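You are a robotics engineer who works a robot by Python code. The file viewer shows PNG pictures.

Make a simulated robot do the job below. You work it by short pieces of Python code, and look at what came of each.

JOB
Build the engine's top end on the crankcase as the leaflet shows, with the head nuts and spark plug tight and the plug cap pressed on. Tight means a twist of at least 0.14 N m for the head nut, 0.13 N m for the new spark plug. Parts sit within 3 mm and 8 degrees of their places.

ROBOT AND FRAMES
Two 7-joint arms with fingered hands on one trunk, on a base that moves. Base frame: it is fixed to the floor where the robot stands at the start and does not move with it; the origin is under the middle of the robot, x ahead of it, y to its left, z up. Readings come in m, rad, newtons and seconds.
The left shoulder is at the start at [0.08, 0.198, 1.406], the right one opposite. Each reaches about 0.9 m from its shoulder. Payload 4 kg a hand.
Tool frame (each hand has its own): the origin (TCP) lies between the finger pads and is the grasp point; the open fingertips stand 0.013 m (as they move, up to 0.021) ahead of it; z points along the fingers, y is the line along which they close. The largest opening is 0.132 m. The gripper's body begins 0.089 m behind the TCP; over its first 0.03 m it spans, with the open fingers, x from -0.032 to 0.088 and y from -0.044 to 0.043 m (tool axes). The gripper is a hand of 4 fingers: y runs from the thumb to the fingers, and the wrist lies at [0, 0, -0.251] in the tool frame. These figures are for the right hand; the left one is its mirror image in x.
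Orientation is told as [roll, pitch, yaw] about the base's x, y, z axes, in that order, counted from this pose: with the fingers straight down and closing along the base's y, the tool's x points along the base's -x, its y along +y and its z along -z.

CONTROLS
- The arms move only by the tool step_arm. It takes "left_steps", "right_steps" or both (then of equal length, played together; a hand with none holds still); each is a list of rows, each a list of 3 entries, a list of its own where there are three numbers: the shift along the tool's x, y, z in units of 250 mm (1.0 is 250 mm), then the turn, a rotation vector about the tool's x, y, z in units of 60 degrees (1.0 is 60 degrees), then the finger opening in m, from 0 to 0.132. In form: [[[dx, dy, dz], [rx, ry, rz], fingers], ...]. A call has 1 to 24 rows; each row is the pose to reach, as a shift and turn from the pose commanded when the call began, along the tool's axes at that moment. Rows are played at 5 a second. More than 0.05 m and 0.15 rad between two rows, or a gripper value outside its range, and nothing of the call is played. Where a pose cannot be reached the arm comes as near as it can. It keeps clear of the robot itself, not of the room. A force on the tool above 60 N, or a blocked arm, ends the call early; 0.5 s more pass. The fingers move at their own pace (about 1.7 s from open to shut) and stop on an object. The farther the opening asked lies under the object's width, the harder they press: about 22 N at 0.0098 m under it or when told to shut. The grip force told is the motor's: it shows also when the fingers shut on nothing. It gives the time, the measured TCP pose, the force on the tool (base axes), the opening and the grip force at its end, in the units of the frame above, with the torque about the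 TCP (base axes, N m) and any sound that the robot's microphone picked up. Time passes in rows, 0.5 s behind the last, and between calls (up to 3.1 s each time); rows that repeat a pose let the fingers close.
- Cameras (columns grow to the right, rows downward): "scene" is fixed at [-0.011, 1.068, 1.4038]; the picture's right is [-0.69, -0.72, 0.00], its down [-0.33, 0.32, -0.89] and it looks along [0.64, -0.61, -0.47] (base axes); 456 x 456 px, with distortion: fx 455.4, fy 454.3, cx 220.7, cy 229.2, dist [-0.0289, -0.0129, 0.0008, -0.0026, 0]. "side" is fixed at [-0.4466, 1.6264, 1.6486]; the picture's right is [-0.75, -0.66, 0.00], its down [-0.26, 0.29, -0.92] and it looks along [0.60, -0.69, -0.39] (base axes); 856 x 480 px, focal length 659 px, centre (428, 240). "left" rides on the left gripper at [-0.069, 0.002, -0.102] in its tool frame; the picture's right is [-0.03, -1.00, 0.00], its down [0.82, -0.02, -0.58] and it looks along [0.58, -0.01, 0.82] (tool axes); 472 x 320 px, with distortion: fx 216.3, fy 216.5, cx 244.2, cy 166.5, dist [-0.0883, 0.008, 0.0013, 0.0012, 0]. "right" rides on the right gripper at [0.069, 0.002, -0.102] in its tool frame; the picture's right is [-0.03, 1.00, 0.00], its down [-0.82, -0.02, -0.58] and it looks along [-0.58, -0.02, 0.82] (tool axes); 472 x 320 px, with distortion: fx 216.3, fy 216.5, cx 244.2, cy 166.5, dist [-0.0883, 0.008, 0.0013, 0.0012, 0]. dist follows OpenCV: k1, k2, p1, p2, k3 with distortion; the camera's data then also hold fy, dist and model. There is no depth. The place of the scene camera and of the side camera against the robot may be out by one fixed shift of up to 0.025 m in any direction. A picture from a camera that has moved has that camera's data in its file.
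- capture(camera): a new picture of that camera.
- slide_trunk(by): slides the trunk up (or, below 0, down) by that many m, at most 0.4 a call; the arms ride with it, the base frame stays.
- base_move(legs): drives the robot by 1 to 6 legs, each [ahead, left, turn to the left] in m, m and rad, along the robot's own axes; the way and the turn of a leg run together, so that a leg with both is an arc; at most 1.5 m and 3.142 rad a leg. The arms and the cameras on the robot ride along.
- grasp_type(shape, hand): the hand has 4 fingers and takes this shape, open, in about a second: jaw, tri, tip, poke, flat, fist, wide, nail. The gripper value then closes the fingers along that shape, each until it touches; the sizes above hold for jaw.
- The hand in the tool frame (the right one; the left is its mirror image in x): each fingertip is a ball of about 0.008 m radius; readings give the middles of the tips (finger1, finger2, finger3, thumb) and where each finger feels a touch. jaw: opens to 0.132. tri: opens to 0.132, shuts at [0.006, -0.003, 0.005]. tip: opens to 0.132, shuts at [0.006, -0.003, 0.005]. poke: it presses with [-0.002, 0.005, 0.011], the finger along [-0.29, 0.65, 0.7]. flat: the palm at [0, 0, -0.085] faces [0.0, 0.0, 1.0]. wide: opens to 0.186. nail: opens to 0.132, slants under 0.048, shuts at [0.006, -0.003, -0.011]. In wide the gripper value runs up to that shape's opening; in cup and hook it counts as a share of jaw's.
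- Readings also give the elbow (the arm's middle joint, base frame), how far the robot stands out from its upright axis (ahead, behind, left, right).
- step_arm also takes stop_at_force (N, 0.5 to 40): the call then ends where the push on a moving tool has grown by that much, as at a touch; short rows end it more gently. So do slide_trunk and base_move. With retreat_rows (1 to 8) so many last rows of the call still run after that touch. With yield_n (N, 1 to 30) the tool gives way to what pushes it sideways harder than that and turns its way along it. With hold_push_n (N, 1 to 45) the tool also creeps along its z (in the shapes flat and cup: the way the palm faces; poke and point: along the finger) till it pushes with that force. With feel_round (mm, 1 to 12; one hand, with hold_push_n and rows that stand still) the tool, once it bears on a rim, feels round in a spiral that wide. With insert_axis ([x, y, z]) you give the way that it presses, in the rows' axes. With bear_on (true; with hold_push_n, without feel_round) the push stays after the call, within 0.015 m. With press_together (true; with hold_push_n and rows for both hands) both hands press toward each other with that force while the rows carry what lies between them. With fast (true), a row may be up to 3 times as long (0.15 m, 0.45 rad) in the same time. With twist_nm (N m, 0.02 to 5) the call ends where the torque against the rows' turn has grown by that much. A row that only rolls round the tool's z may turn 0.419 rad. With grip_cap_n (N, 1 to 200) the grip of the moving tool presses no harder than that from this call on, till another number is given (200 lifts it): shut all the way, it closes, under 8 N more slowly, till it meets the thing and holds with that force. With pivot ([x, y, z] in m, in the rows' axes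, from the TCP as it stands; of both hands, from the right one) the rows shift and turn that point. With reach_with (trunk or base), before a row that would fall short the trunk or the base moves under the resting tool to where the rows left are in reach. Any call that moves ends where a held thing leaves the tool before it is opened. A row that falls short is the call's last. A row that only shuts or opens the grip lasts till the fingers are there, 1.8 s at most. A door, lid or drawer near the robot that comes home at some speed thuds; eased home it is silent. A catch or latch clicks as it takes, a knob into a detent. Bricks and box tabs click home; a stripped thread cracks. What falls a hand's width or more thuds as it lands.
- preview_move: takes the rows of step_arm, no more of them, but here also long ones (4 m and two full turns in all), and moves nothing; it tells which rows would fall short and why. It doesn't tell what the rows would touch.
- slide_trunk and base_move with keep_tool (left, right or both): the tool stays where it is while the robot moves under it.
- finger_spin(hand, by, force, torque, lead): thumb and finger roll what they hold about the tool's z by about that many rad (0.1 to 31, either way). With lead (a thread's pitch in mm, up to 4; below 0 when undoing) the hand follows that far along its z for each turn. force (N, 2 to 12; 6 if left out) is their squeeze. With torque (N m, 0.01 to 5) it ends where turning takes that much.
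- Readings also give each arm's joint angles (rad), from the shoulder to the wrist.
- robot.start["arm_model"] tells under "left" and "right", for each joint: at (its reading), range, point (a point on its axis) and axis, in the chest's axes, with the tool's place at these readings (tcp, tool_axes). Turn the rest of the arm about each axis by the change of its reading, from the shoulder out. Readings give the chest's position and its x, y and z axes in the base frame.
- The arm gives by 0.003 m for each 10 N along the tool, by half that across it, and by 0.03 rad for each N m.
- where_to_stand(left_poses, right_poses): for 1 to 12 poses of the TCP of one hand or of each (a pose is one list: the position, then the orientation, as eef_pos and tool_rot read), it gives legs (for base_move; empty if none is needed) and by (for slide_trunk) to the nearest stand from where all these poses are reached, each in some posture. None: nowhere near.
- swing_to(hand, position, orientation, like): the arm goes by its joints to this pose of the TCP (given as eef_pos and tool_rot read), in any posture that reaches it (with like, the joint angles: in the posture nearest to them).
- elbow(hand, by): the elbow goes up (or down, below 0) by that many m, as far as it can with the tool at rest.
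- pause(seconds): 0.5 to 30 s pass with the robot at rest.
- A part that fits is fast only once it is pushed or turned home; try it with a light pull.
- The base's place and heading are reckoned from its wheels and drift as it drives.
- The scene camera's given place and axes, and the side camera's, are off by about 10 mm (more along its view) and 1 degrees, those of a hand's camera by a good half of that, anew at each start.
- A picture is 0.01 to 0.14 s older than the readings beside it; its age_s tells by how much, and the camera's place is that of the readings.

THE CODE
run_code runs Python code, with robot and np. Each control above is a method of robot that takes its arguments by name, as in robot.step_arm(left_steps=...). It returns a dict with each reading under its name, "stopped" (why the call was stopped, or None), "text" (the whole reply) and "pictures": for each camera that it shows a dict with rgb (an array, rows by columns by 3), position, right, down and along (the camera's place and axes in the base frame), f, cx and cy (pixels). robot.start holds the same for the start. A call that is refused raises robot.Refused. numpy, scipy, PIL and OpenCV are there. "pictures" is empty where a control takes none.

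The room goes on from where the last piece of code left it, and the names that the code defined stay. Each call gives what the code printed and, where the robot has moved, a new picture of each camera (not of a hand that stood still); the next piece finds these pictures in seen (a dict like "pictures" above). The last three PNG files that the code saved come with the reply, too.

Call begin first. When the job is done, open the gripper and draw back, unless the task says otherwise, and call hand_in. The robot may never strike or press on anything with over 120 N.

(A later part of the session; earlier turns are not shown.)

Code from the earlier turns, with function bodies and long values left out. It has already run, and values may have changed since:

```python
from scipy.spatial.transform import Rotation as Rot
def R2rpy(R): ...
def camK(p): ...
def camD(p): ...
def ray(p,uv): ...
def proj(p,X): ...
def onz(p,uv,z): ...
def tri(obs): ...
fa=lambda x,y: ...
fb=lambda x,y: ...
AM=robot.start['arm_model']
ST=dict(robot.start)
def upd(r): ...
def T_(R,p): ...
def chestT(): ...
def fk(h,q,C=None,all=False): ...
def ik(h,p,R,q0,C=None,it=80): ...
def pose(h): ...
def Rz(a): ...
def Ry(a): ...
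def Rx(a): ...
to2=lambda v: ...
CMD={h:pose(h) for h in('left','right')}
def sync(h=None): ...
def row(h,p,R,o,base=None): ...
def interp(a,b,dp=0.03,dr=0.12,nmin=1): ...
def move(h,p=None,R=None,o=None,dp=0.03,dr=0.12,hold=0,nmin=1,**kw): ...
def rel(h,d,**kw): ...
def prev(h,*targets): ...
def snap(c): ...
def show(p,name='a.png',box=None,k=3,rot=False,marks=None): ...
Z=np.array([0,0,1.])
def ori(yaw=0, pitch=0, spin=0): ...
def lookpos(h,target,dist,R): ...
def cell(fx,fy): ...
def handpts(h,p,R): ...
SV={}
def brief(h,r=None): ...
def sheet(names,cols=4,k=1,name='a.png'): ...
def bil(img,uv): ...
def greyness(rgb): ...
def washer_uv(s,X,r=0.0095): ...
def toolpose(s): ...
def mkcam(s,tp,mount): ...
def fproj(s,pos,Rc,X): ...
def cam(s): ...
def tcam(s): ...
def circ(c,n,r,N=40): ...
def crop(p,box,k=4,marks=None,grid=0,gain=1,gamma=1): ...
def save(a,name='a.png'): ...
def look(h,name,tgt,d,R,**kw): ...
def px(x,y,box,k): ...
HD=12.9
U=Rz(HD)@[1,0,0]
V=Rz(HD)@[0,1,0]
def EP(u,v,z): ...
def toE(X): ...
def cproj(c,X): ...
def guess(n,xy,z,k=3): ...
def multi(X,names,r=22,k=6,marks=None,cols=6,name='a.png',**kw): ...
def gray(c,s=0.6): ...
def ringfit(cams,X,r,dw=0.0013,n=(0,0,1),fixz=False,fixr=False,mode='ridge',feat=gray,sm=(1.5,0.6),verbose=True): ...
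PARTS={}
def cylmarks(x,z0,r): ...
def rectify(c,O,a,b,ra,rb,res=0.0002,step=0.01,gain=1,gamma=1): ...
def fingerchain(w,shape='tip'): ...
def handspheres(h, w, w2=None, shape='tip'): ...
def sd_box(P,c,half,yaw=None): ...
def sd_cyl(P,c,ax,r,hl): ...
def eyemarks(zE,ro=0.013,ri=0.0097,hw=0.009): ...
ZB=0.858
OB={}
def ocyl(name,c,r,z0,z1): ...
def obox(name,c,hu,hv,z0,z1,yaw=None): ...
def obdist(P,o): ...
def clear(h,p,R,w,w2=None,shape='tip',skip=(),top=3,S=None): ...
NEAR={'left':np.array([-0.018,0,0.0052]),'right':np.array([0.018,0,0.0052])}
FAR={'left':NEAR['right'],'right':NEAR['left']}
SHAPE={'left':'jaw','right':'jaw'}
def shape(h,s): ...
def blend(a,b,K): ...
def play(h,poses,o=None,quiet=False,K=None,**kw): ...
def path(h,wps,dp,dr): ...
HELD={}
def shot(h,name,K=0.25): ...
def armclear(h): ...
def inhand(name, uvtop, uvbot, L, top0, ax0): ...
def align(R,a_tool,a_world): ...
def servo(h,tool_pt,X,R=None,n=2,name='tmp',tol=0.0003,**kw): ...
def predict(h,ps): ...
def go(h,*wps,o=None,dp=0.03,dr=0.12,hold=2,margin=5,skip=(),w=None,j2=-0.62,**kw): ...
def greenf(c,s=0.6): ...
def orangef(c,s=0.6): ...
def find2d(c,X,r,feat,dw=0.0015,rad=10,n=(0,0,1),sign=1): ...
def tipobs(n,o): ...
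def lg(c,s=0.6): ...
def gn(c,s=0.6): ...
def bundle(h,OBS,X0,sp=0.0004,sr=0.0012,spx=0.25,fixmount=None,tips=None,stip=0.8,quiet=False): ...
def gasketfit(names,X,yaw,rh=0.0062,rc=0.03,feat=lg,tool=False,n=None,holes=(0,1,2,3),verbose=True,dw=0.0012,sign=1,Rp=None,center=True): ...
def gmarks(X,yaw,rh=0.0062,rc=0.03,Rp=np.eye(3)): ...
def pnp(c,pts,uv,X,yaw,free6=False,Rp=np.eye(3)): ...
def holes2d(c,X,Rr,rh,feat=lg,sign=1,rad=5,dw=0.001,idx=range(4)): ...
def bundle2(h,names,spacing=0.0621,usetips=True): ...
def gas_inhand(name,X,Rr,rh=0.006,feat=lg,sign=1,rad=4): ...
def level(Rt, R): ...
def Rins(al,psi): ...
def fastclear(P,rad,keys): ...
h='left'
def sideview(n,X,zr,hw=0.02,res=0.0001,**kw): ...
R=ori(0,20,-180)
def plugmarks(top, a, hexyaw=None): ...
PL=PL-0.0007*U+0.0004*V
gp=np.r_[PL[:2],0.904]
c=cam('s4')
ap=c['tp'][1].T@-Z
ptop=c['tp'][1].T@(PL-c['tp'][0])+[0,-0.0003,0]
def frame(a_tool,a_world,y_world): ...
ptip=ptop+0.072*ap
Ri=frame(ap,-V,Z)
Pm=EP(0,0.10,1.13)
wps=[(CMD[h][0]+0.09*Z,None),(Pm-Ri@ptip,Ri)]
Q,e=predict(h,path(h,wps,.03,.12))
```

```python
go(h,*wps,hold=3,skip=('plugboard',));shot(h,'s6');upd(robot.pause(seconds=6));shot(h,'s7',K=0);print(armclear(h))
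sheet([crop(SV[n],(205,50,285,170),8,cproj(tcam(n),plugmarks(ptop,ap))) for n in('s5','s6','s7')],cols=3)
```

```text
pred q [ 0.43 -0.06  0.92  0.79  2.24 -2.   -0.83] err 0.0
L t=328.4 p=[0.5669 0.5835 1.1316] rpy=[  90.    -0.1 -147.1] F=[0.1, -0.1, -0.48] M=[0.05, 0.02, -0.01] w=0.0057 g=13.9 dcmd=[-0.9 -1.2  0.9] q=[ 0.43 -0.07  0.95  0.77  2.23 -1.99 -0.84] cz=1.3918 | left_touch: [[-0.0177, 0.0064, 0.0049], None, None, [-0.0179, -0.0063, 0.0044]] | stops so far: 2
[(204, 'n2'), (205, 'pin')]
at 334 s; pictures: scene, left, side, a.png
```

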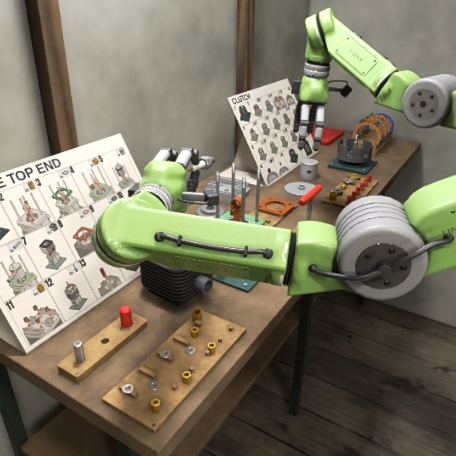

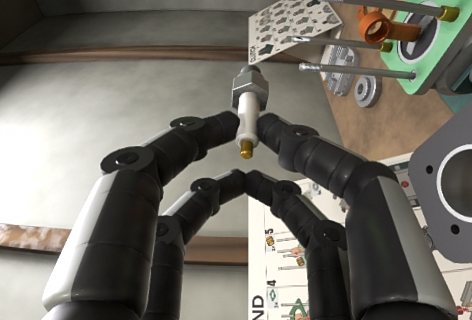

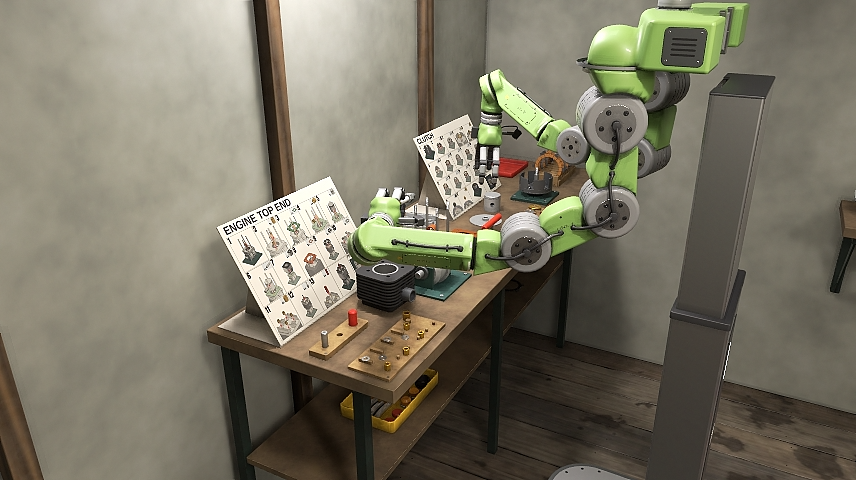

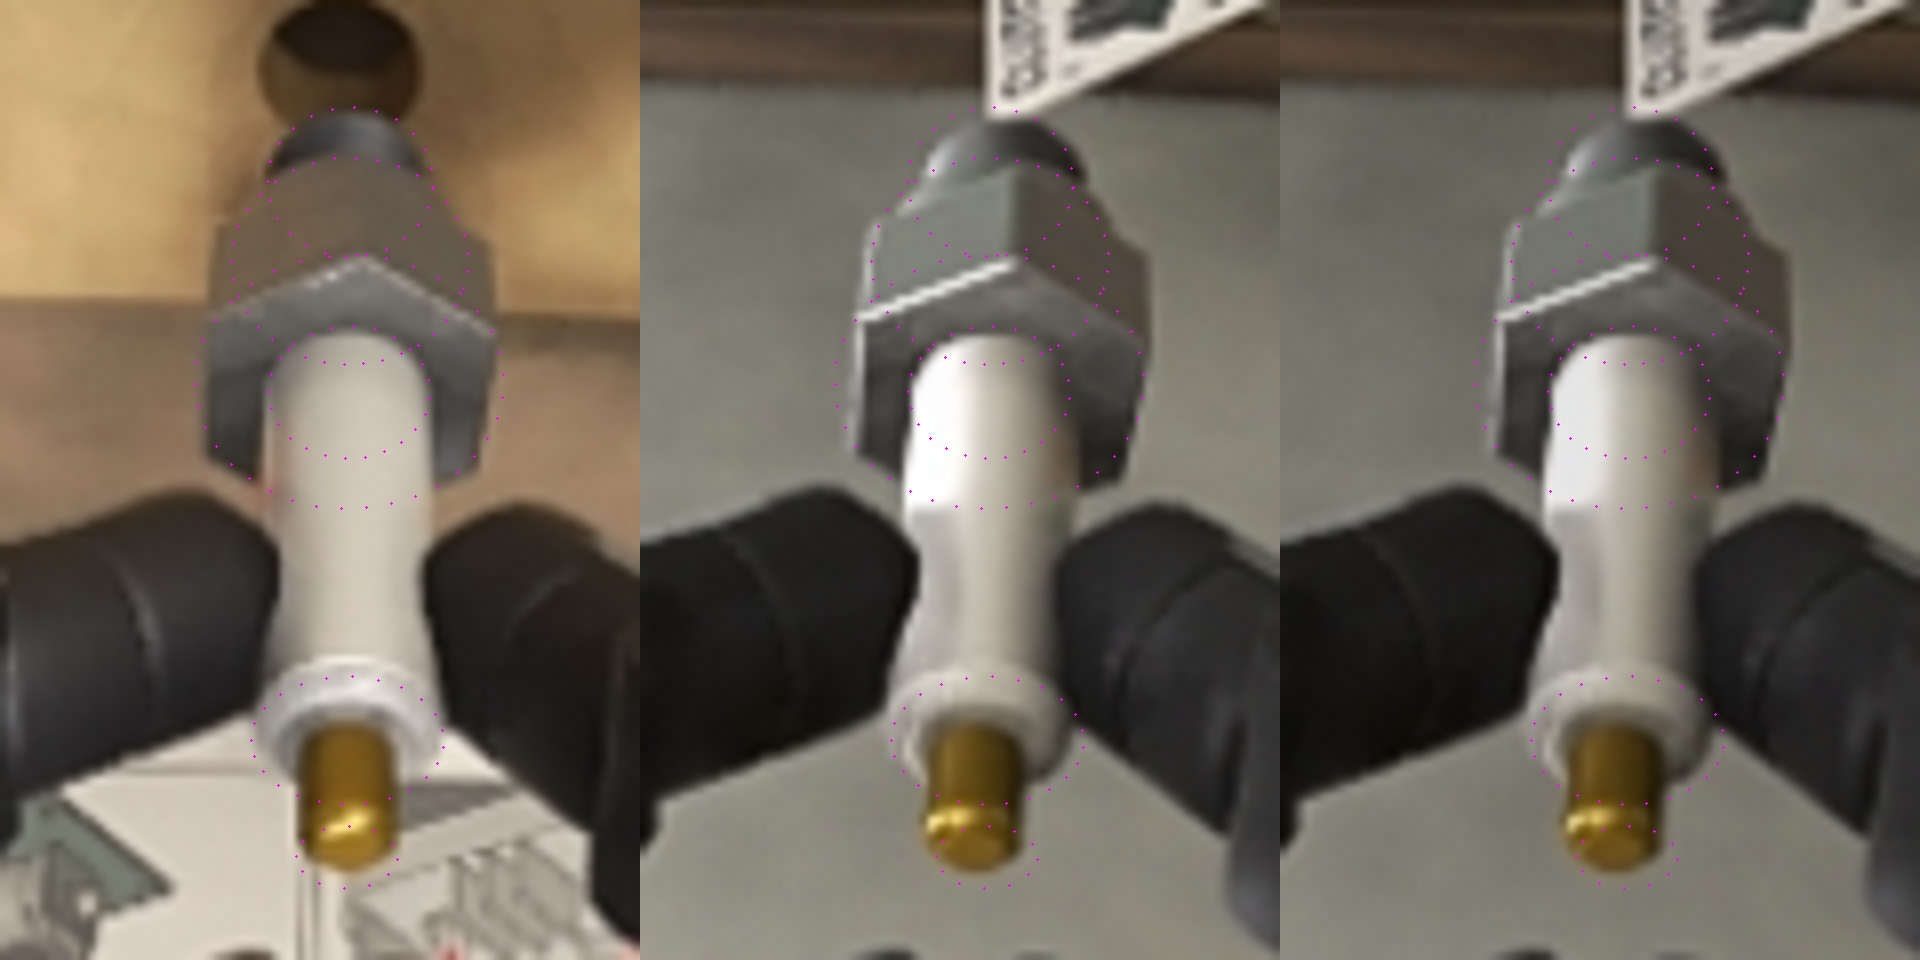

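```python
print(SV['q1']['w'])
X,e=tri([(cam('q0'),(118,129.5)),(cam('p10'),px(1234-920,555,(130,40),4))]);print(X,toE(X),e)
xc=ringfit(['q0','q2','p10','p9'],X,0.028,dw=0.003,sm=(1.5,0.7));print(toE(xc[:3]))
save(np.hstack([rectify(cam('p10'),EP(0,0,xc[2]),-V,-U,(-0.24,-0.05),(-0.14,0.06),res=0.00025),rectify(cam('q0'),EP(0,0,xc[2]),-V,-U,(-0.24,-0.05),(-0.14,0.06),res=0.00025)]))
```

```text
0.0076
[0.6123 0.5843 0.9283] [0.0585 0.1533 0.9283] [0.0, 0.0]
[0.6112 0.5773 0.9393 0.0307] [62. 29. 40. 38.]
[0.0559 0.1468 0.9393]
at 334 s; pictures: a.png
```

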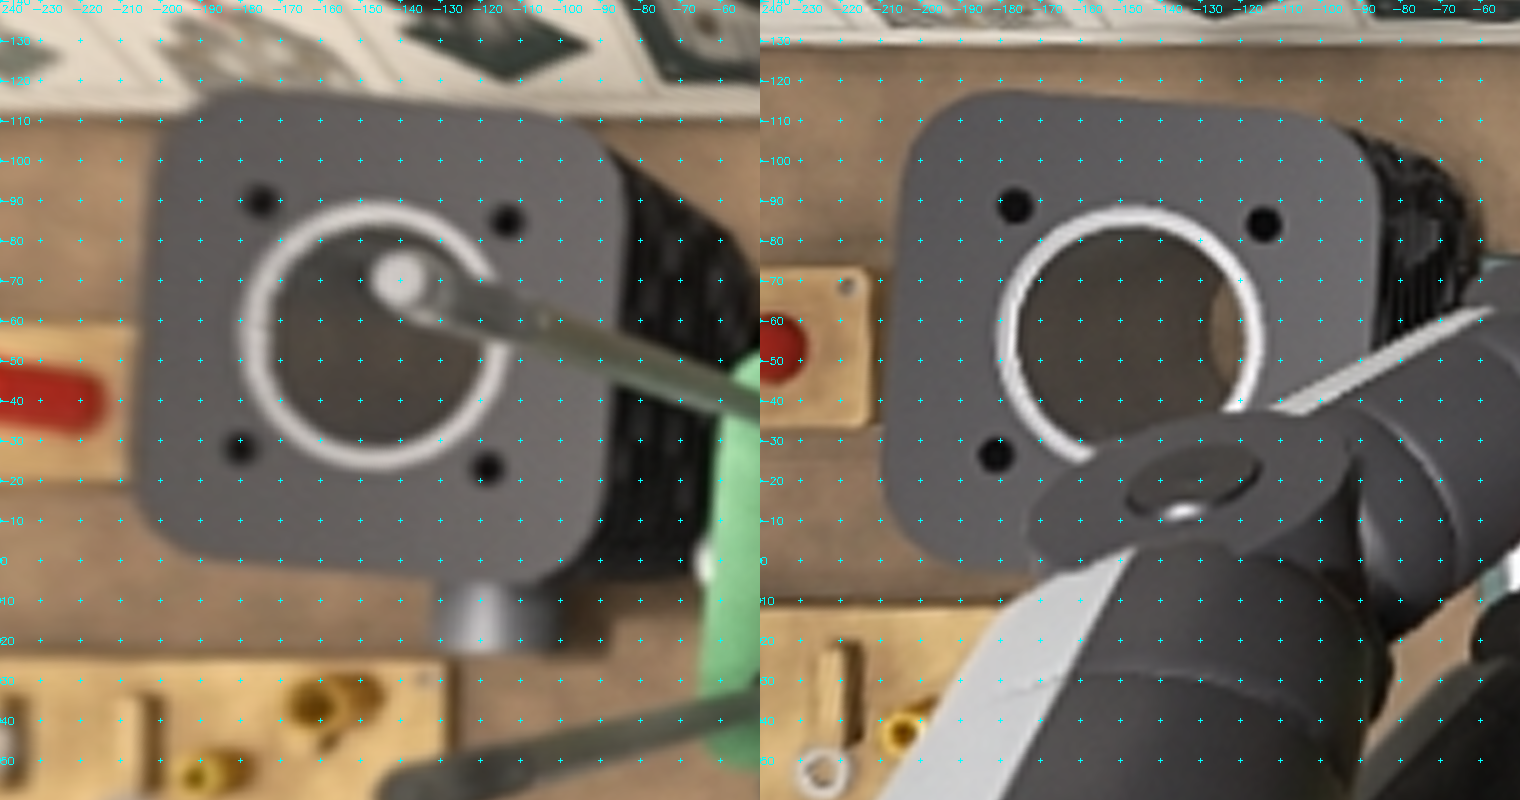

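```python
CYL0=EP(0.0555,0.147,0.939);CYAW=HD-4.2
def setcyl():
    obox('cyl',CYL0,.059,.059,.85,CYL0[2],CYAW);uu=Rz(CYAW)@[1,0,0];OB['stub']=('c',CYL0*[1,1,0]-0.072*uu+0.885*Z,uu,.018,.015)
setcyl()
g=np.r_[PARTS['bear'][:2],0.8705]
for pt in(25,35):
  for yw in range(0,91,10):
    R=ori(yw,pt,180);q,e=ik('right',g-R@FAR['right'],R,[-0.7,0.3,0.8,0.6,2.4,2,-2]);print(pt,yw,clear('right',g-R@FAR['right'],R,0.026,skip=('bear','board','table'),top=2),q.round(2),round(e,4))
```

```text
25 0 [(0.7, 'bigpeg'), (4.0, 'cyl')] [-0.86  0.45  0.42  0.66  2.38  1.47 -1.1 ] 0.0
25 10 [(-1.7, 'bigpeg'), (1.3, 'cyl')] [-0.83  0.38  0.47  0.7   2.46  1.43 -1.29] 0.0
25 20 [(-3.2, 'bigpeg'), (-2.2, 'cyl')] [-0.81  0.34  0.5   0.74  2.55  1.39 -1.5 ] 0.0
25 30 [(-5.7, 'cyl'), (-3.3, 'bigpeg')] [-0.78  0.31  0.52  0.75  2.65  1.36 -1.71] 0.0
25 40 [(-7.8, 'cyl'), (-3.3, 'bigpeg')] [-0.75  0.29  0.54  0.74  2.75  1.35 -1.93] 0.0
25 50 [(-10.0, 'cyl'), (-3.3, 'bigpeg')] [-0.71  0.32  0.46  0.81  2.83  1.38 -2.16] 0.0002
25 60 [(-12.3, 'cyl'), (-3.2, 'bigpeg')] [-0.7   0.6  -0.16  1.24  2.83  1.53 -2.4 ] 0.0083
25 70 [(-8.0, 'cyl'), (-2.0, 'bigpeg')] [-0.69  0.53  0.02  1.16  2.83  1.62 -2.61] 0.023
25 80 [(-9.2, 'cyl'), (0.3, 'bigpeg')] [-0.67  0.56 -0.01  1.19  2.83  1.72 -2.84] 0.035
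25 90 [(-12.8, 'cyl'), (2.9, 'bigpeg')] [-0.68  0.76 -0.36  1.32  2.83  1.75 -2.97] 0.0444
35 0 [(0.6, 'bigpeg'), (6.3, 'stub')] [-0.92  0.33  0.46  0.75  2.24  1.38 -0.96] 0.0
35 10 [(-1.7, 'bigpeg'), (4.4, 'cyl')] [-0.88  0.24  0.5   0.82  2.36  1.3  -1.15] 0.0002
35 20 [(-3.2, 'bigpeg'), (2.6, 'cyl')] [-0.84  0.18  0.54  0.87  2.5   1.23 -1.36] 0.0001
35 30 [(-3.3, 'bigpeg'), (-1.2, 'cyl')] [-0.8   0.14  0.56  0.89  2.65  1.18 -1.6 ] 0.0
35 40 [(-3.9, 'cyl'), (-3.5, 'stub')] [-0.75  0.12  0.58  0.9   2.81  1.15 -1.86] 0.0
35 50 [(-5.4, 'cyl'), (-3.3, 'bigpeg')] [-0.72  0.55 -0.37  1.53  2.83  1.34 -2.12] 0.015
35 60 [(-7.8, 'cyl'), (-3.3, 'bigpeg')] [-0.71  0.55 -0.33  1.56  2.83  1.47 -2.34] 0.0388
35 70 [(-10.3, 'cyl'), (-2.0, 'bigpeg')] [-0.71  0.64 -0.42  1.55  2.83  1.54 -2.53] 0.057
35 80 [(-8.6, 'cyl'), (0.3, 'bigpeg')] [-0.69  0.69 -0.42  1.52  2.83  1.68 -2.78] 0.0723
35 90 [(-13.3, 'cyl'), (2.9, 'bigpeg')] [-0.68  0.73 -0.42  1.48  2.83  1.77 -2.97] 0.0835
at 334 s; pictures: none, as the robot has not moved
```

```python
g=np.r_[PARTS['bear'][:2],0.8718]
for yw in(-15,-10,-5,0):
    R=ori(yw,32,180);print(yw,clear('right',g-R@FAR['right'],R,0.026,skip=('bear','board','table'),top=3))
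go('left',([0.56,0.77,1.22],None))
h='right';sync(h);shape(h,'tip')
go(h,([0.64,0.20,1.14],ori(0,20,100)),o=0.026)
R=ori(-7,32,180)
go(h,([0.60,0.33,1.17],ori(0,25,150)),([0.55,0.52,1.15],R),(g+0.12*Z-0.02*U-R@FAR[h],R));print(armclear(h))
```

```text
-15 [(2.7, 'stub'), (5.2, 'bigpeg'), (12.0, 'cyl')]
-10 [(3.4, 'stub'), (3.9, 'bigpeg'), (9.8, 'cyl')]
-5 [(2.6, 'bigpeg'), (4.8, 'stub'), (7.9, 'cyl')]
0 [(1.4, 'bigpeg'), (6.1, 'cyl'), (6.5, 'stub')]
  pred q [ 0.71  0.6   0.68  0.34  2.53 -2.44 -0.57] err 0.0
L t=336.5 p=[0.5614 0.7688 1.22  ] rpy=[  90.    -0.1 -147.3] F=[0.08, 0.2, -0.54] M=[0.03, 0.0, -0.02] w=0.0054 g=14.2 dcmd=[ 1.4 -1.2  0. ] q=[ 0.7   0.59  0.68  0.38  2.54 -2.44 -0.56] cz=1.3919 | left_touch: [[-0.0175, 0.0062, 0.0045], None, None, [-0.0178, -0.0062, 0.0042]] | stops so far: 2
R t=340.7 p=[0.6401 0.1988 1.1414] rpy=[-19.9   3.3 112.1] F=[-0.09, 0.4, 0.22] M=[-0.01, -0.02, 0.0] w=0.0257 g=0.1 dcmd=[ 0.1 -1.2  1.4] q=[ 0.12 -0.18  1.52  0.87  2.31  2.37 -1.18] cz=1.3925 | left_touch: [[-0.0188, 0.0061, 0.0045], None, None, [-0.0182, -0.0063, 0.0048]] | stops so far: 2
  pred q [-0.94  0.2   0.94  0.64  2.1   1.79 -1.12] err 0.0001
R t=345.8 p=[0.4891 0.6192 1.0051] rpy=[   0.    32.4 -173.8] F=[-0.03, -0.03, 0.12] M=[0.0, -0.01, 0.02] w=0.0257 g=0.1 dcmd=[-1.3 -1.8 -0.6] q=[-0.95  0.17  0.98  0.63  2.11  1.78 -1.12] cz=1.391 | left_touch: [[-0.0178, 0.0059, 0.0062], None, None, [-0.0179, -0.0057, 0.0044]] | stops so far: 2
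[(216, 'FL'), (244, 'FR')]
at 346 s; pictures: scene, right, left, side
```

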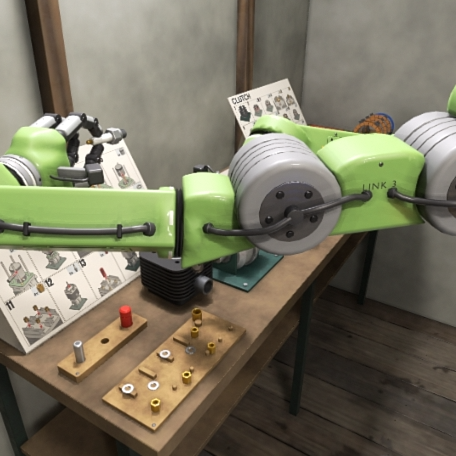

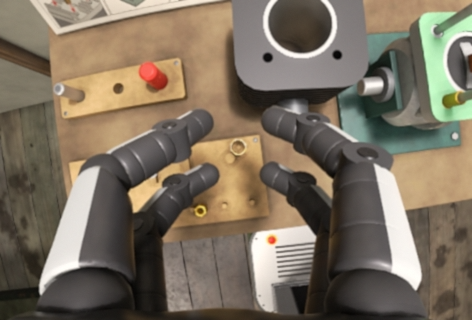

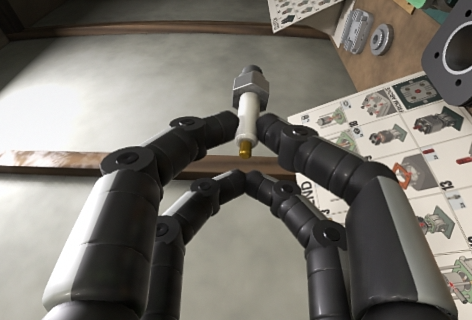

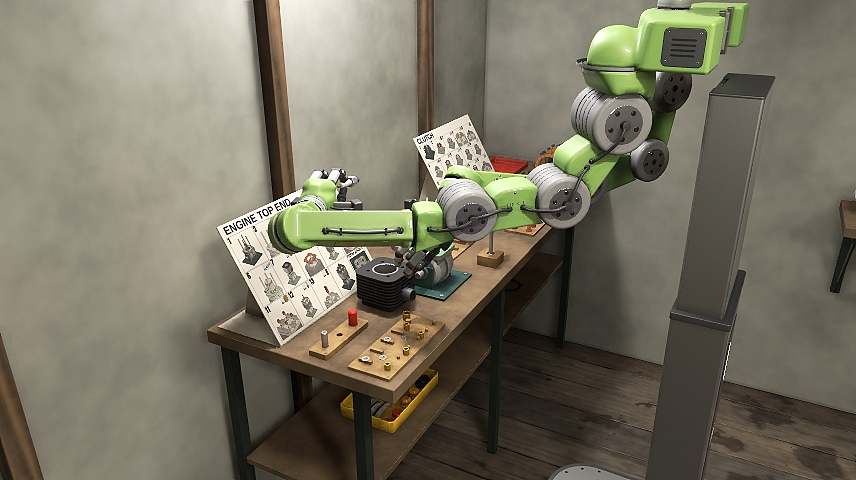

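```python
go(h,(g+0.025*Z-R@FAR[h],R),margin=3);servo(h,FAR[h],g+0.018*Z,R,name='b0')
x=ringfit(['b0'],PARTS['bear'][:3],0.0085,fixz=True,dw=0.0018);print((x[:3]-PARTS['bear'][:3])*1000)
g=np.r_[x[:2],0.8718]
go(h,(g-R@FAR[h],R),dp=0.003,margin=0,skip=('bear',),stop_at_force=3);shot(h,'b1')
x=ringfit(['b1'],x[:3],0.0085,fixz=True,dw=0.0018);c=cam('b1');print('in tool',(c['tp'][1].T@(np.r_[x[:2],0.8718]-c['tp'][0])-FAR[h])*1000)
save(crop(c,(180,120,310,230),9,cproj(c,cylmarks(x,ZB,0.0094))))
```

```text
R t=347.8 p=[0.51  0.627 0.911] rpy=[   0.1   32.  -174.1] F=[-0.01, 0.26, -0.19] M=[-0.01, 0.0, -0.03] w=0.0257 g=0.1 dcmd=[0.1 1.5 0.3] q=[-0.91  0.33  0.67  0.54  2.22  1.49 -0.9 ] cz=1.3916 | left_touch: [[-0.018, 0.0061, 0.0054], None, None, [-0.0188, -0.0059, 0.0045]] | stops so far: 2
servo err est [-0.1 -0.7 -0.1] meas [-0.3 -1.6 -0.3] F [-0.5, 0.0, -0.3]
[0.4973 0.6244 0.8764 0.0085] [59.]
[-0.1434  0.2332  0.    ]
R t=351.0 p=[0.5102 0.6253 0.8861] rpy=[   0.1   32.  -174.1] F=[0.41, -0.23, 0.24] M=[0.0, -0.03, 0.04] w=0.0257 g=0.0 dcmd=[ 0.5 -0.4  0.4] q=[-0.91  0.37  0.58  0.52  2.23  1.41 -0.84] cz=1.3916 | left_touch: [[-0.0183, 0.006, 0.0051], None, None, [-0.0182, -0.0055, 0.0049]] | stops so far: 2
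[0.4975 0.6243 0.8764 0.0085] [67.]
in tool [-0.389   0.5873 -0.0335]
at 351 s; pictures: scene, right, side, a.png
```

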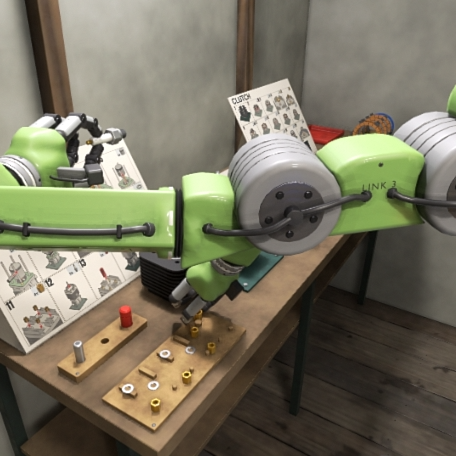

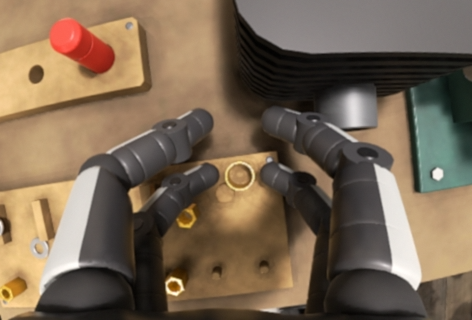

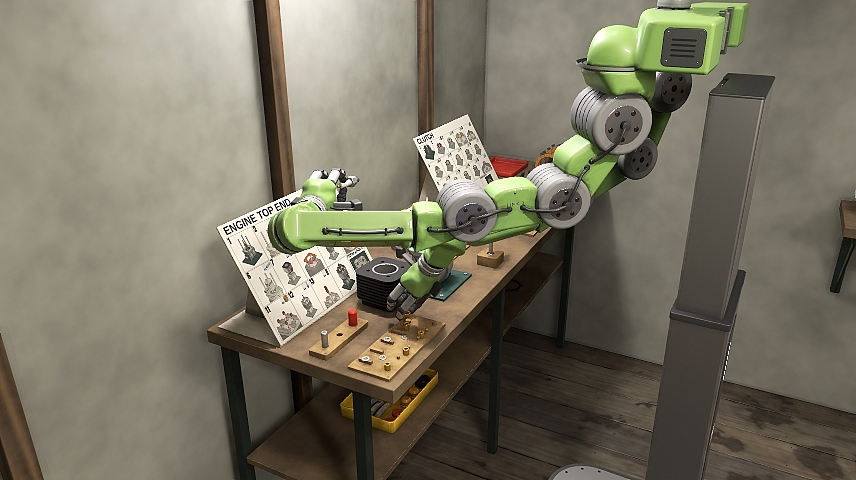

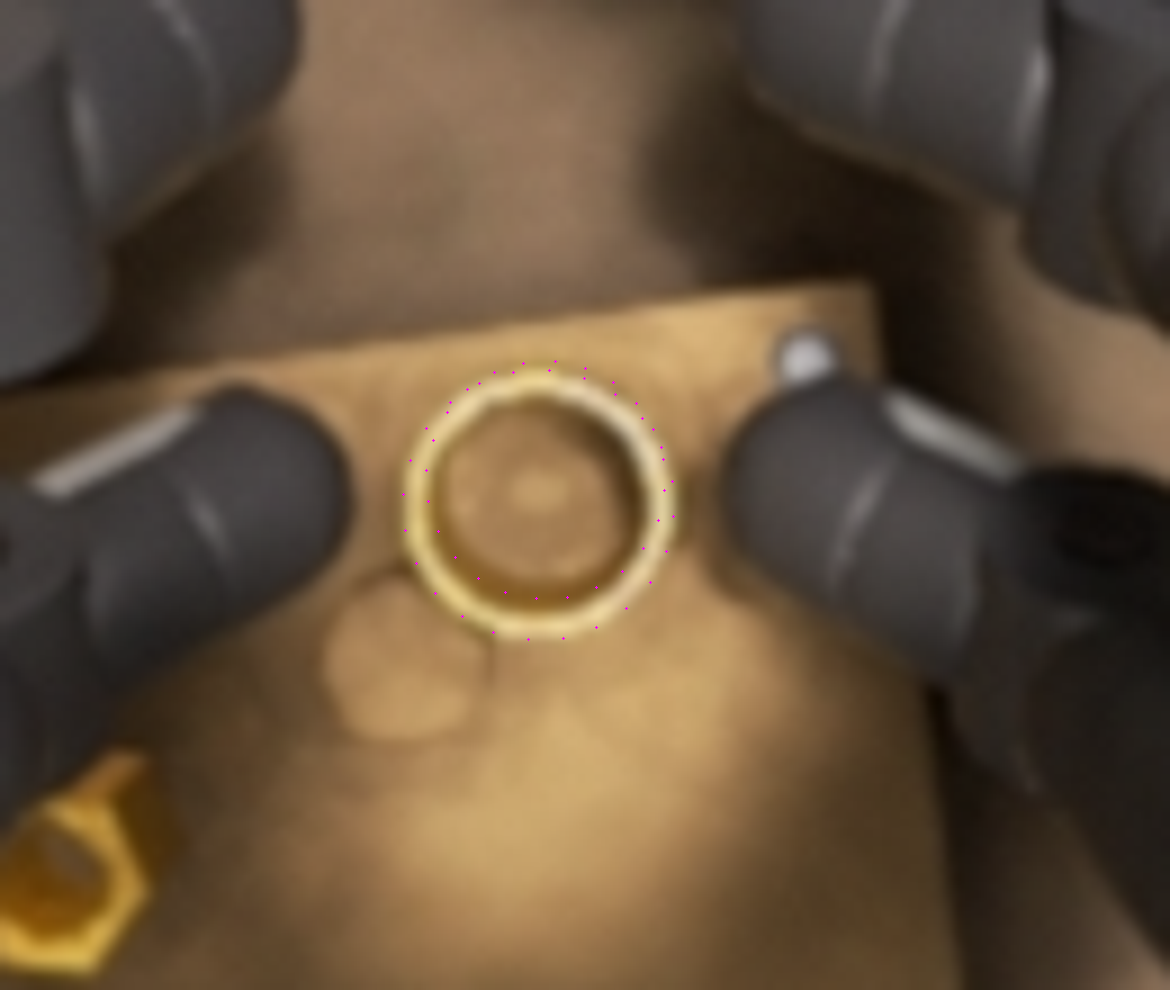

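```python
go(h,(CMD[h][0]+CMD[h][1]@[-0.0003,0.0005,0.0003],None),margin=None,quiet=True)
play(h,[CMD[h]]*3,0.022,quiet=True);play(h,[CMD[h]]*8,0.008,grip_cap_n=5);shot(h,'b2');print(ST['right_fingertips'])
go(h,(CMD[h][0]+0.03*Z,None),dp=0.006,margin=None);shot(h,'b3')
c=cam('b2');ab=c['tp'][1].T@-Z;btop=c['tp'][1].T@(x[:3]-c['tp'][0])
xt=ringfit([tcam('b3')],btop,0.0085,n=ab,fixz=True,fixr=True,dw=0.0018);print(btop,ab)
mk=np.r_[cproj(tcam('b3'),circ(xt[:3]+0.018*ab,ab,0.0076)),cproj(tcam('b3'),circ(xt[:3],ab,0.0085))]
save(np.hstack([crop(SV[n],(215,150,265,200),16,mk) for n in('b2','b3')]))
```

```text
R t=355.8 p=[0.5089 0.6241 0.8852] rpy=[   0.1   32.  -174.1] F=[0.21, -0.02, 0.65] M=[0.0, 0.02, 0.0] w=0.0081 g=0.0 dcmd=[-0.9 -1.1 -0.2] q=[-0.91  0.37  0.58  0.52  2.23  1.41 -0.84] cz=1.3916 | left_touch: [[-0.0179, 0.0051, 0.0053], None, None, [-0.0178, -0.0056, 0.0046]] | right_touch: [None, [-0.0187, 0.0088, 0.0048], [-0.0191, -0.0094, 0.0063], None] | stops so far: 2
[[0.0186, 0.0124, 0.0054], [-0.0179, 0.015, 0.0061], [-0.0184, -0.0148, 0.0062], [0.0182, -0.0104, 0.0046]]
R t=357.6 p=[0.5115 0.6241 0.9158] rpy=[   0.1   32.  -174.1] F=[-0.04, 0.24, -0.12] M=[0.01, 0.03, 0.0] w=0.0077 g=0.1 dcmd=[ 1.6 -1.7  0.5] q=[-0.91  0.32  0.68  0.55  2.21  1.51 -0.92] cz=1.3916 | left_touch: [[-0.0178, 0.0062, 0.005], None, None, [-0.0179, -0.0056, 0.0054]] | right_touch: [None, [-0.0176, 0.0091, 0.0062], [-0.0189, -0.0093, 0.0061], None] | stops so far: 2
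[-0.0161  0.0001  0.001   0.0085] [73.]
[-0.0153  0.0001  0.001 ] [-0.5297 -0.0014  0.8482]
at 358 s; pictures: scene, right, side, a.png
```

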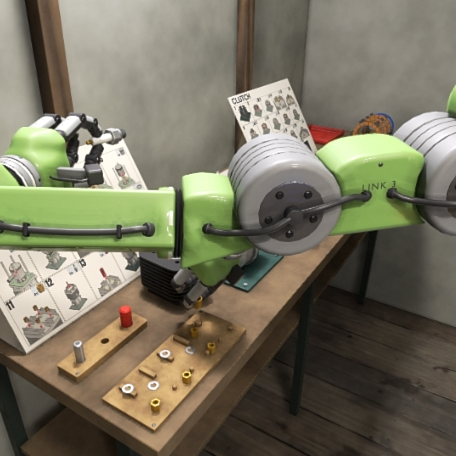

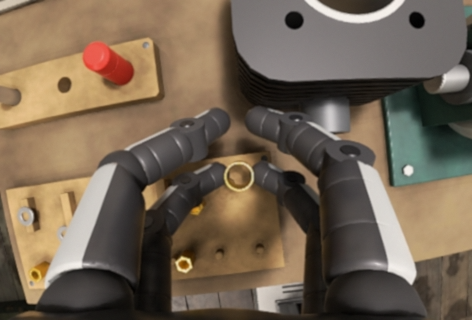

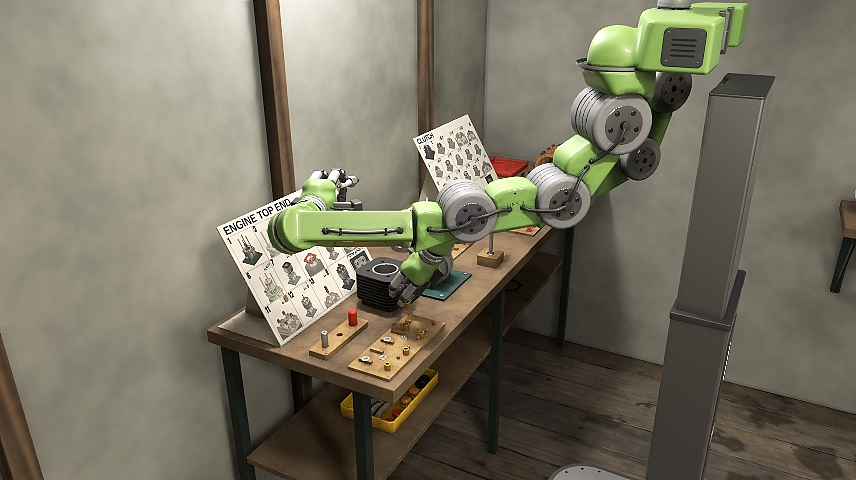

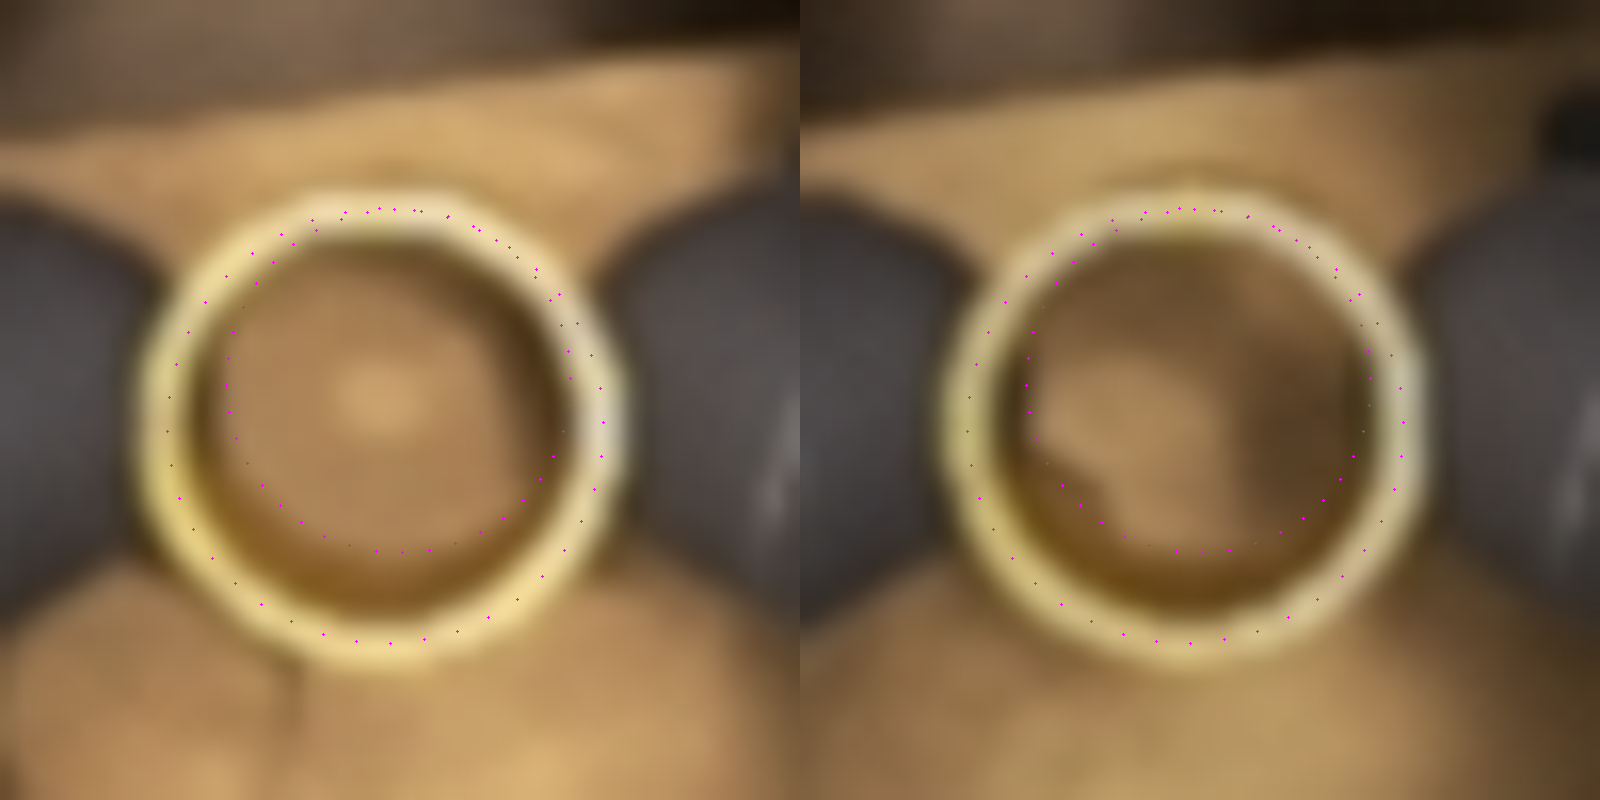

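```python
OB.pop('bear');btop=xt[:3];bbot=btop+0.018*ab
sg=np.radians(8);am=-V*np.cos(sg)+Z*np.sin(sg)   # plug axis direction (toward thread tip)
M=EP(0.04,0.0,1.17)
Rr=frame(ab,-am,-Z)
h='right'
wps=[(CMD[h][0]+0.10*Z-0.02*U,None),([0.57,0.50,1.15],ori(15,40,170))]
go(h,*wps)
wps=[(M+0.04*am-Rr@bbot,Rr)]
Q,e=predict(h,path(h,wps,.03,.12));print(Q.round(2),e)
```

```text
pred q [-0.59 -0.27  1.43  1.03  2.38  1.83 -1.73] err 0.0
R t=360.8 p=[0.5701 0.4981 1.1487] rpy=[  -8.7   39.2 -165. ] F=[-0.2, -0.1, 0.06] M=[-0.01, -0.02, 0.05] w=0.0077 g=0.1 dcmd=[ 0.1 -1.9 -1.3] q=[-0.58 -0.27  1.41  1.06  2.38  1.83 -1.74] cz=1.3911 | left_touch: [[-0.0188, 0.0057, 0.0043], None, None, [-0.0175, -0.0057, 0.0043]] | right_touch: [None, [-0.0184, 0.0084, 0.0061], [-0.0189, -0.0091, 0.0052], None] | stops so far: 2
[[-0.49 -0.29  1.39  1.11  2.54  1.8  -1.73]
 [-0.4  -0.31  1.37  1.17  2.7   1.77 -1.72]
 [-0.3  -0.24  1.2   1.32  2.83  1.81 -1.73]
 [-0.21  0.36  0.09  2.06  2.83  2.1  -1.78]
 [-0.18  0.64 -0.42  2.33  2.83  2.17 -1.74]
 [-0.15  0.67 -0.42  2.34  2.83  2.23 -1.7 ]
 [-0.12  0.69 -0.42  2.35  2.83  2.29 -1.66]
 [-0.09  0.71 -0.42  2.36  2.83  2.34 -1.61]
 [-0.03  0.59 -0.12  2.31  2.83  2.49 -1.57]
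 [-0.    0.61 -0.12  2.34  2.83  2.54 -1.51]
 [ 0.02  0.63 -0.12  2.37  2.83  2.57 -1.43]] 0.1940034767951814
at 361 s; pictures: scene, right, side
```

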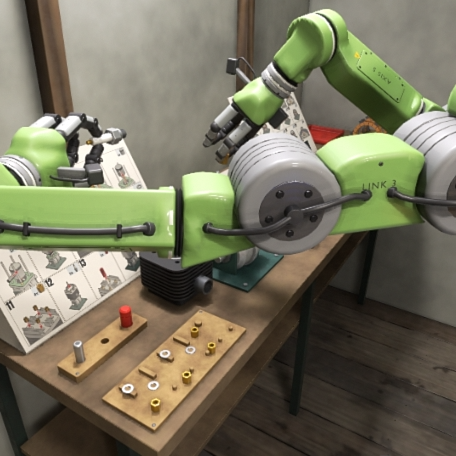

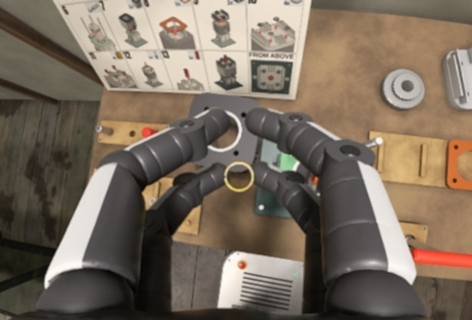

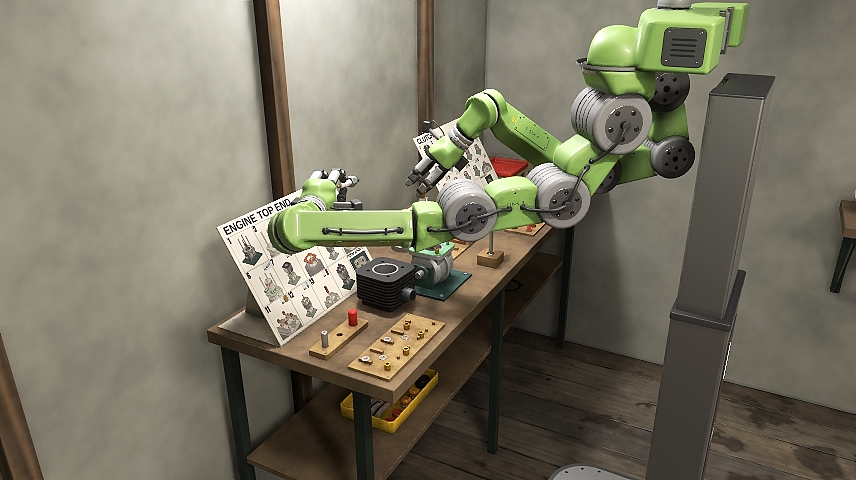

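```python
def jmargin(h,Q):
    rg=np.array(AM[h]['range']);return float(np.minimum(Q-rg[:,0],rg[:,1]-Q).min())
def roll(R,axis,deg): return Rot.from_rotvec(np.array(axis)*np.radians(deg)).as_matrix()@R
cand=[]
for Mu,Mv in((0.04,0.02),(0.04,0.08)):
 for sgd in(20,35,50):
  for az in(0,20,40):
    am=Rz(HD+az)@np.array([0,-np.cos(np.radians(sgd)),np.sin(np.radians(sgd))]);M=EP(Mu,Mv,1.19)
    best={}
    for hh,a_t,aw,pt,y0 in(('right',ab,-am,bbot,-Z),('left',ap,am,ptop+0.06*ap,Z)):
        b_=[]
        for rl in(-90,-60,-30,0,30,60):
            Rr=roll(frame(a_t,aw,y0),aw,rl);p=M-Rr@pt
            if clear(hh,p,Rr,0.015,top=1)[0][0]<15:continue
            Q,e=predict(hh,path(hh,[(p,Rr)],.08,.3))
            if e<0.002 and Q[:,1].min()>-0.6:b_.append((round(jmargin(hh,Q),2),rl,Q[-1].round(2).tolist()))
        best[hh]=max(b_) if b_ else None
    print(Mu,Mv,sgd,az,best)
```

```text
0.04 0.02 20 0 {'right': None, 'left': (0.41, -30, [0.19, 0.02, 0.97, 0.58, 2.26, -1.73, -0.46])}
0.04 0.02 20 20 {'right': (0.03, 60, [-0.01, 0.89, -0.01, 1.38, 2.83, 2.75, -1.41]), 'left': (0.47, -30, [0.14, -0.45, 1.18, 0.92, 2.05, -1.2, -0.65])}
0.04 0.02 20 40 {'right': (0.03, 60, [-0.04, 0.96, 0.48, 0.45, 2.83, 2.67, -1.85]), 'left': (0.53, 0, [-0.11, -0.6, 0.91, 1.35, 2.33, -0.5, -1.88])}
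0.04 0.02 35 0 {'right': (0.18, 60, [-0.14, 0.26, 1.24, 0.73, 2.68, 2.37, -0.97]), 'left': (0.3, -30, [0.14, 0.11, 0.81, 0.45, 2.56, -1.76, -0.61])}
0.04 0.02 35 20 {'right': (0.12, 60, [-0.1, 0.49, 1.14, 0.48, 2.75, 2.43, -1.37]), 'left': (0.39, -30, [0.07, -0.33, 1.02, 0.77, 2.47, -1.24, -0.94])}
0.04 0.02 35 40 {'right': (0.12, 60, [-0.11, 0.8, 0.94, 0.2, 2.74, 2.48, -1.78]), 'left': (0.34, -90, [0.05, -0.59, 1.32, 0.73, 2.28, -1.13, -0.02])}
0.04 0.02 50 0 {'right': (0.24, 60, [-0.27, 0.36, 1.29, 0.58, 2.31, 2.47, -1.09]), 'left': (0.03, -60, [0.08, 0.42, 0.5, 0.24, 2.83, -2.06, -0.12])}
0.04 0.02 50 20 {'right': (0.23, 60, [-0.22, 0.48, 1.24, 0.44, 2.44, 2.46, -1.42]), 'left': (0.12, -90, [0.07, 0.07, 0.9, 0.24, 2.74, -1.83, 0.11])}
0.04 0.02 50 40 {'right': (0.23, 60, [-0.2, 0.65, 1.14, 0.28, 2.51, 2.46, -1.77]), 'left': None}
0.04 0.08 20 0 {'right': None, 'left': (0.4, -30, [0.32, 0.09, 0.93, 0.52, 2.34, -1.9, -0.38])}
0.04 0.08 20 20 {'right': None, 'left': (0.48, -30, [0.29, -0.41, 1.17, 0.88, 2.12, -1.4, -0.56])}
0.04 0.08 20 40 {'right': None, 'left': (0.28, 30, [0.07, -0.51, 0.82, 1.26, 2.59, -0.87, -2.36])}
0.04 0.08 35 0 {'right': (0.18, 60, [-0.26, 0.32, 1.17, 0.74, 2.68, 2.29, -0.82]), 'left': (0.25, -30, [0.26, 0.17, 0.78, 0.4, 2.61, -1.92, -0.5])}
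0.04 0.08 35 20 {'right': (0.08, 60, [-0.22, 0.54, 1.07, 0.5, 2.78, 2.35, -1.22]), 'left': (0.38, -30, [0.22, -0.3, 1.02, 0.73, 2.48, -1.41, -0.81])}
0.04 0.08 35 40 {'right': (0.06, 60, [-0.21, 0.85, 0.86, 0.24, 2.8, 2.38, -1.62]), 'left': (0.33, -90, [0.22, -0.56, 1.33, 0.69, 2.3, -1.32, 0.11])}
0.04 0.08 50 0 {'right': (0.25, 60, [-0.38, 0.45, 1.19, 0.57, 2.31, 2.42, -0.95]), 'left': (0.03, -60, [0.2, 0.61, -0.08, 0.76, 2.83, -2.09, 0.08])}
0.04 0.08 50 20 {'right': (0.25, 60, [-0.33, 0.56, 1.14, 0.44, 2.45, 2.39, -1.28]), 'left': (0.11, -60, [0.18, -0.07, 0.91, 0.41, 2.75, -1.71, -0.35])}
0.04 0.08 50 40 {'right': (0.25, 60, [-0.31, 0.73, 1.03, 0.29, 2.55, 2.38, -1.62]), 'left': (0.15, -90, [0.13, -0.32, 1.11, 0.48, 2.72, -1.49, -0.15])}
at 361 s; pictures: none, as the robot has not moved
```

```python
sgd=35;am=Rz(HD)@np.array([0,-np.cos(np.radians(sgd)),np.sin(np.radians(sgd))]);M=EP(0.04,0.02,1.19);psh=ptop+0.06*ap
Rr=roll(frame(ab,-am,-Z),-am,66);Rl=roll(frame(ap,am,Z),am,-25)
def hh_clear(pl,Rl,wl,pr,Rr,wr):
    A_=handspheres('left',wl,shape=SHAPE['left']);B_=handspheres('right',wr,shape=SHAPE['right']);PA=pl+A_[:,:3]@Rl.T;PB=pr+B_[:,:3]@Rr.T
    return round(float((np.linalg.norm(PA[:,None]-PB[None],axis=2)-A_[:,3,None]-B_[None,:,3]).min())*1000,1)
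print(hh_clear(M-Rl@psh,Rl,0.012,M-Rr@bbot,Rr,0.03))
go('right',(M+0.05*am-Rr@bbot,Rr),hold=3)
go('left',(M-0.10*am+0.05*Z+0.05*V-Rl@psh,Rl),(M-Rl@psh,Rl),hold=3,dp=0.02)
servo('left',psh,M,Rl,name='m0L');servo('right',bbot,M+0.025*am,Rr,name='m0R');shot('left','m0L',K=0)
cl=cam('m0L');cr=cam('m0R');pl,Rl_=cl['tp'];pr,Rr_=cr['tp']
mk=np.r_[plugmarks(pl+Rl_@ptop,Rl_@ap),circ(pr+Rr_@bbot,Rr_@ab,0.0094),circ(pr+Rr_@btop,Rr_@ab,0.0085)]
save(np.hstack([crop(cl,(205,25,295,135),10,cproj(cl,mk)),crop(cr,(195,120,285,230),10,cproj(cr,mk))]))
```

```text
40.5
  pred q [-0.06  0.37  1.28  0.6   2.57  2.56 -1.08] err 0.0
R t=364.6 p=[0.6454 0.3825 1.2254] rpy=[-20.7 -19.2 124.3] F=[0.35, 0.14, -0.24] M=[0.02, 0.01, 0.0] w=0.0078 g=0.1 dcmd=[ 0.4 -0.5  0.8] q=[-0.06  0.35  1.29  0.62  2.56  2.56 -1.08] cz=1.3942 | left_touch: [[-0.0178, 0.0057, 0.0049], None, None, [-0.0184, -0.0065, 0.0051]] | right_touch: [None, [-0.0177, 0.0092, 0.0057], [-0.019, -0.0093, 0.0044], None] | stops so far: 2
  pred q [ 0.14  0.1   0.83  0.42  2.59 -1.76 -0.73] err 0.0
L t=368.9 p=[0.6284 0.4912 1.1566] rpy=[ 119.3  -31.2 -163.7] F=[-0.3, -0.16, -0.2] M=[0.04, 0.0, 0.0] w=0.0036 g=6.3 dcmd=[-0.7 -0.1  1. ] q=[ 0.14  0.12  0.74  0.49  2.59 -1.76 -0.72] cz=1.4032 | left_touch: [[-0.0188, 0.0054, 0.0062], None, None, [-0.018, -0.0063, 0.0061]] | right_touch: [None, [-0.0181, 0.0088, 0.0061], [-0.0191, -0.0083, 0.0053], None] | stops so far: 2
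servo err est [ 0.3  0.  -0.3] meas [ 0.6  0.  -0.7] F [0.1, 0.1, -0.4]
servo err est [ 0.  -0.1 -0.2] meas [ 0.1 -0.2 -0.5] F [0.4, -0.1, -0.4]
at 374 s; pictures: scene, right, left, side, a.png
```

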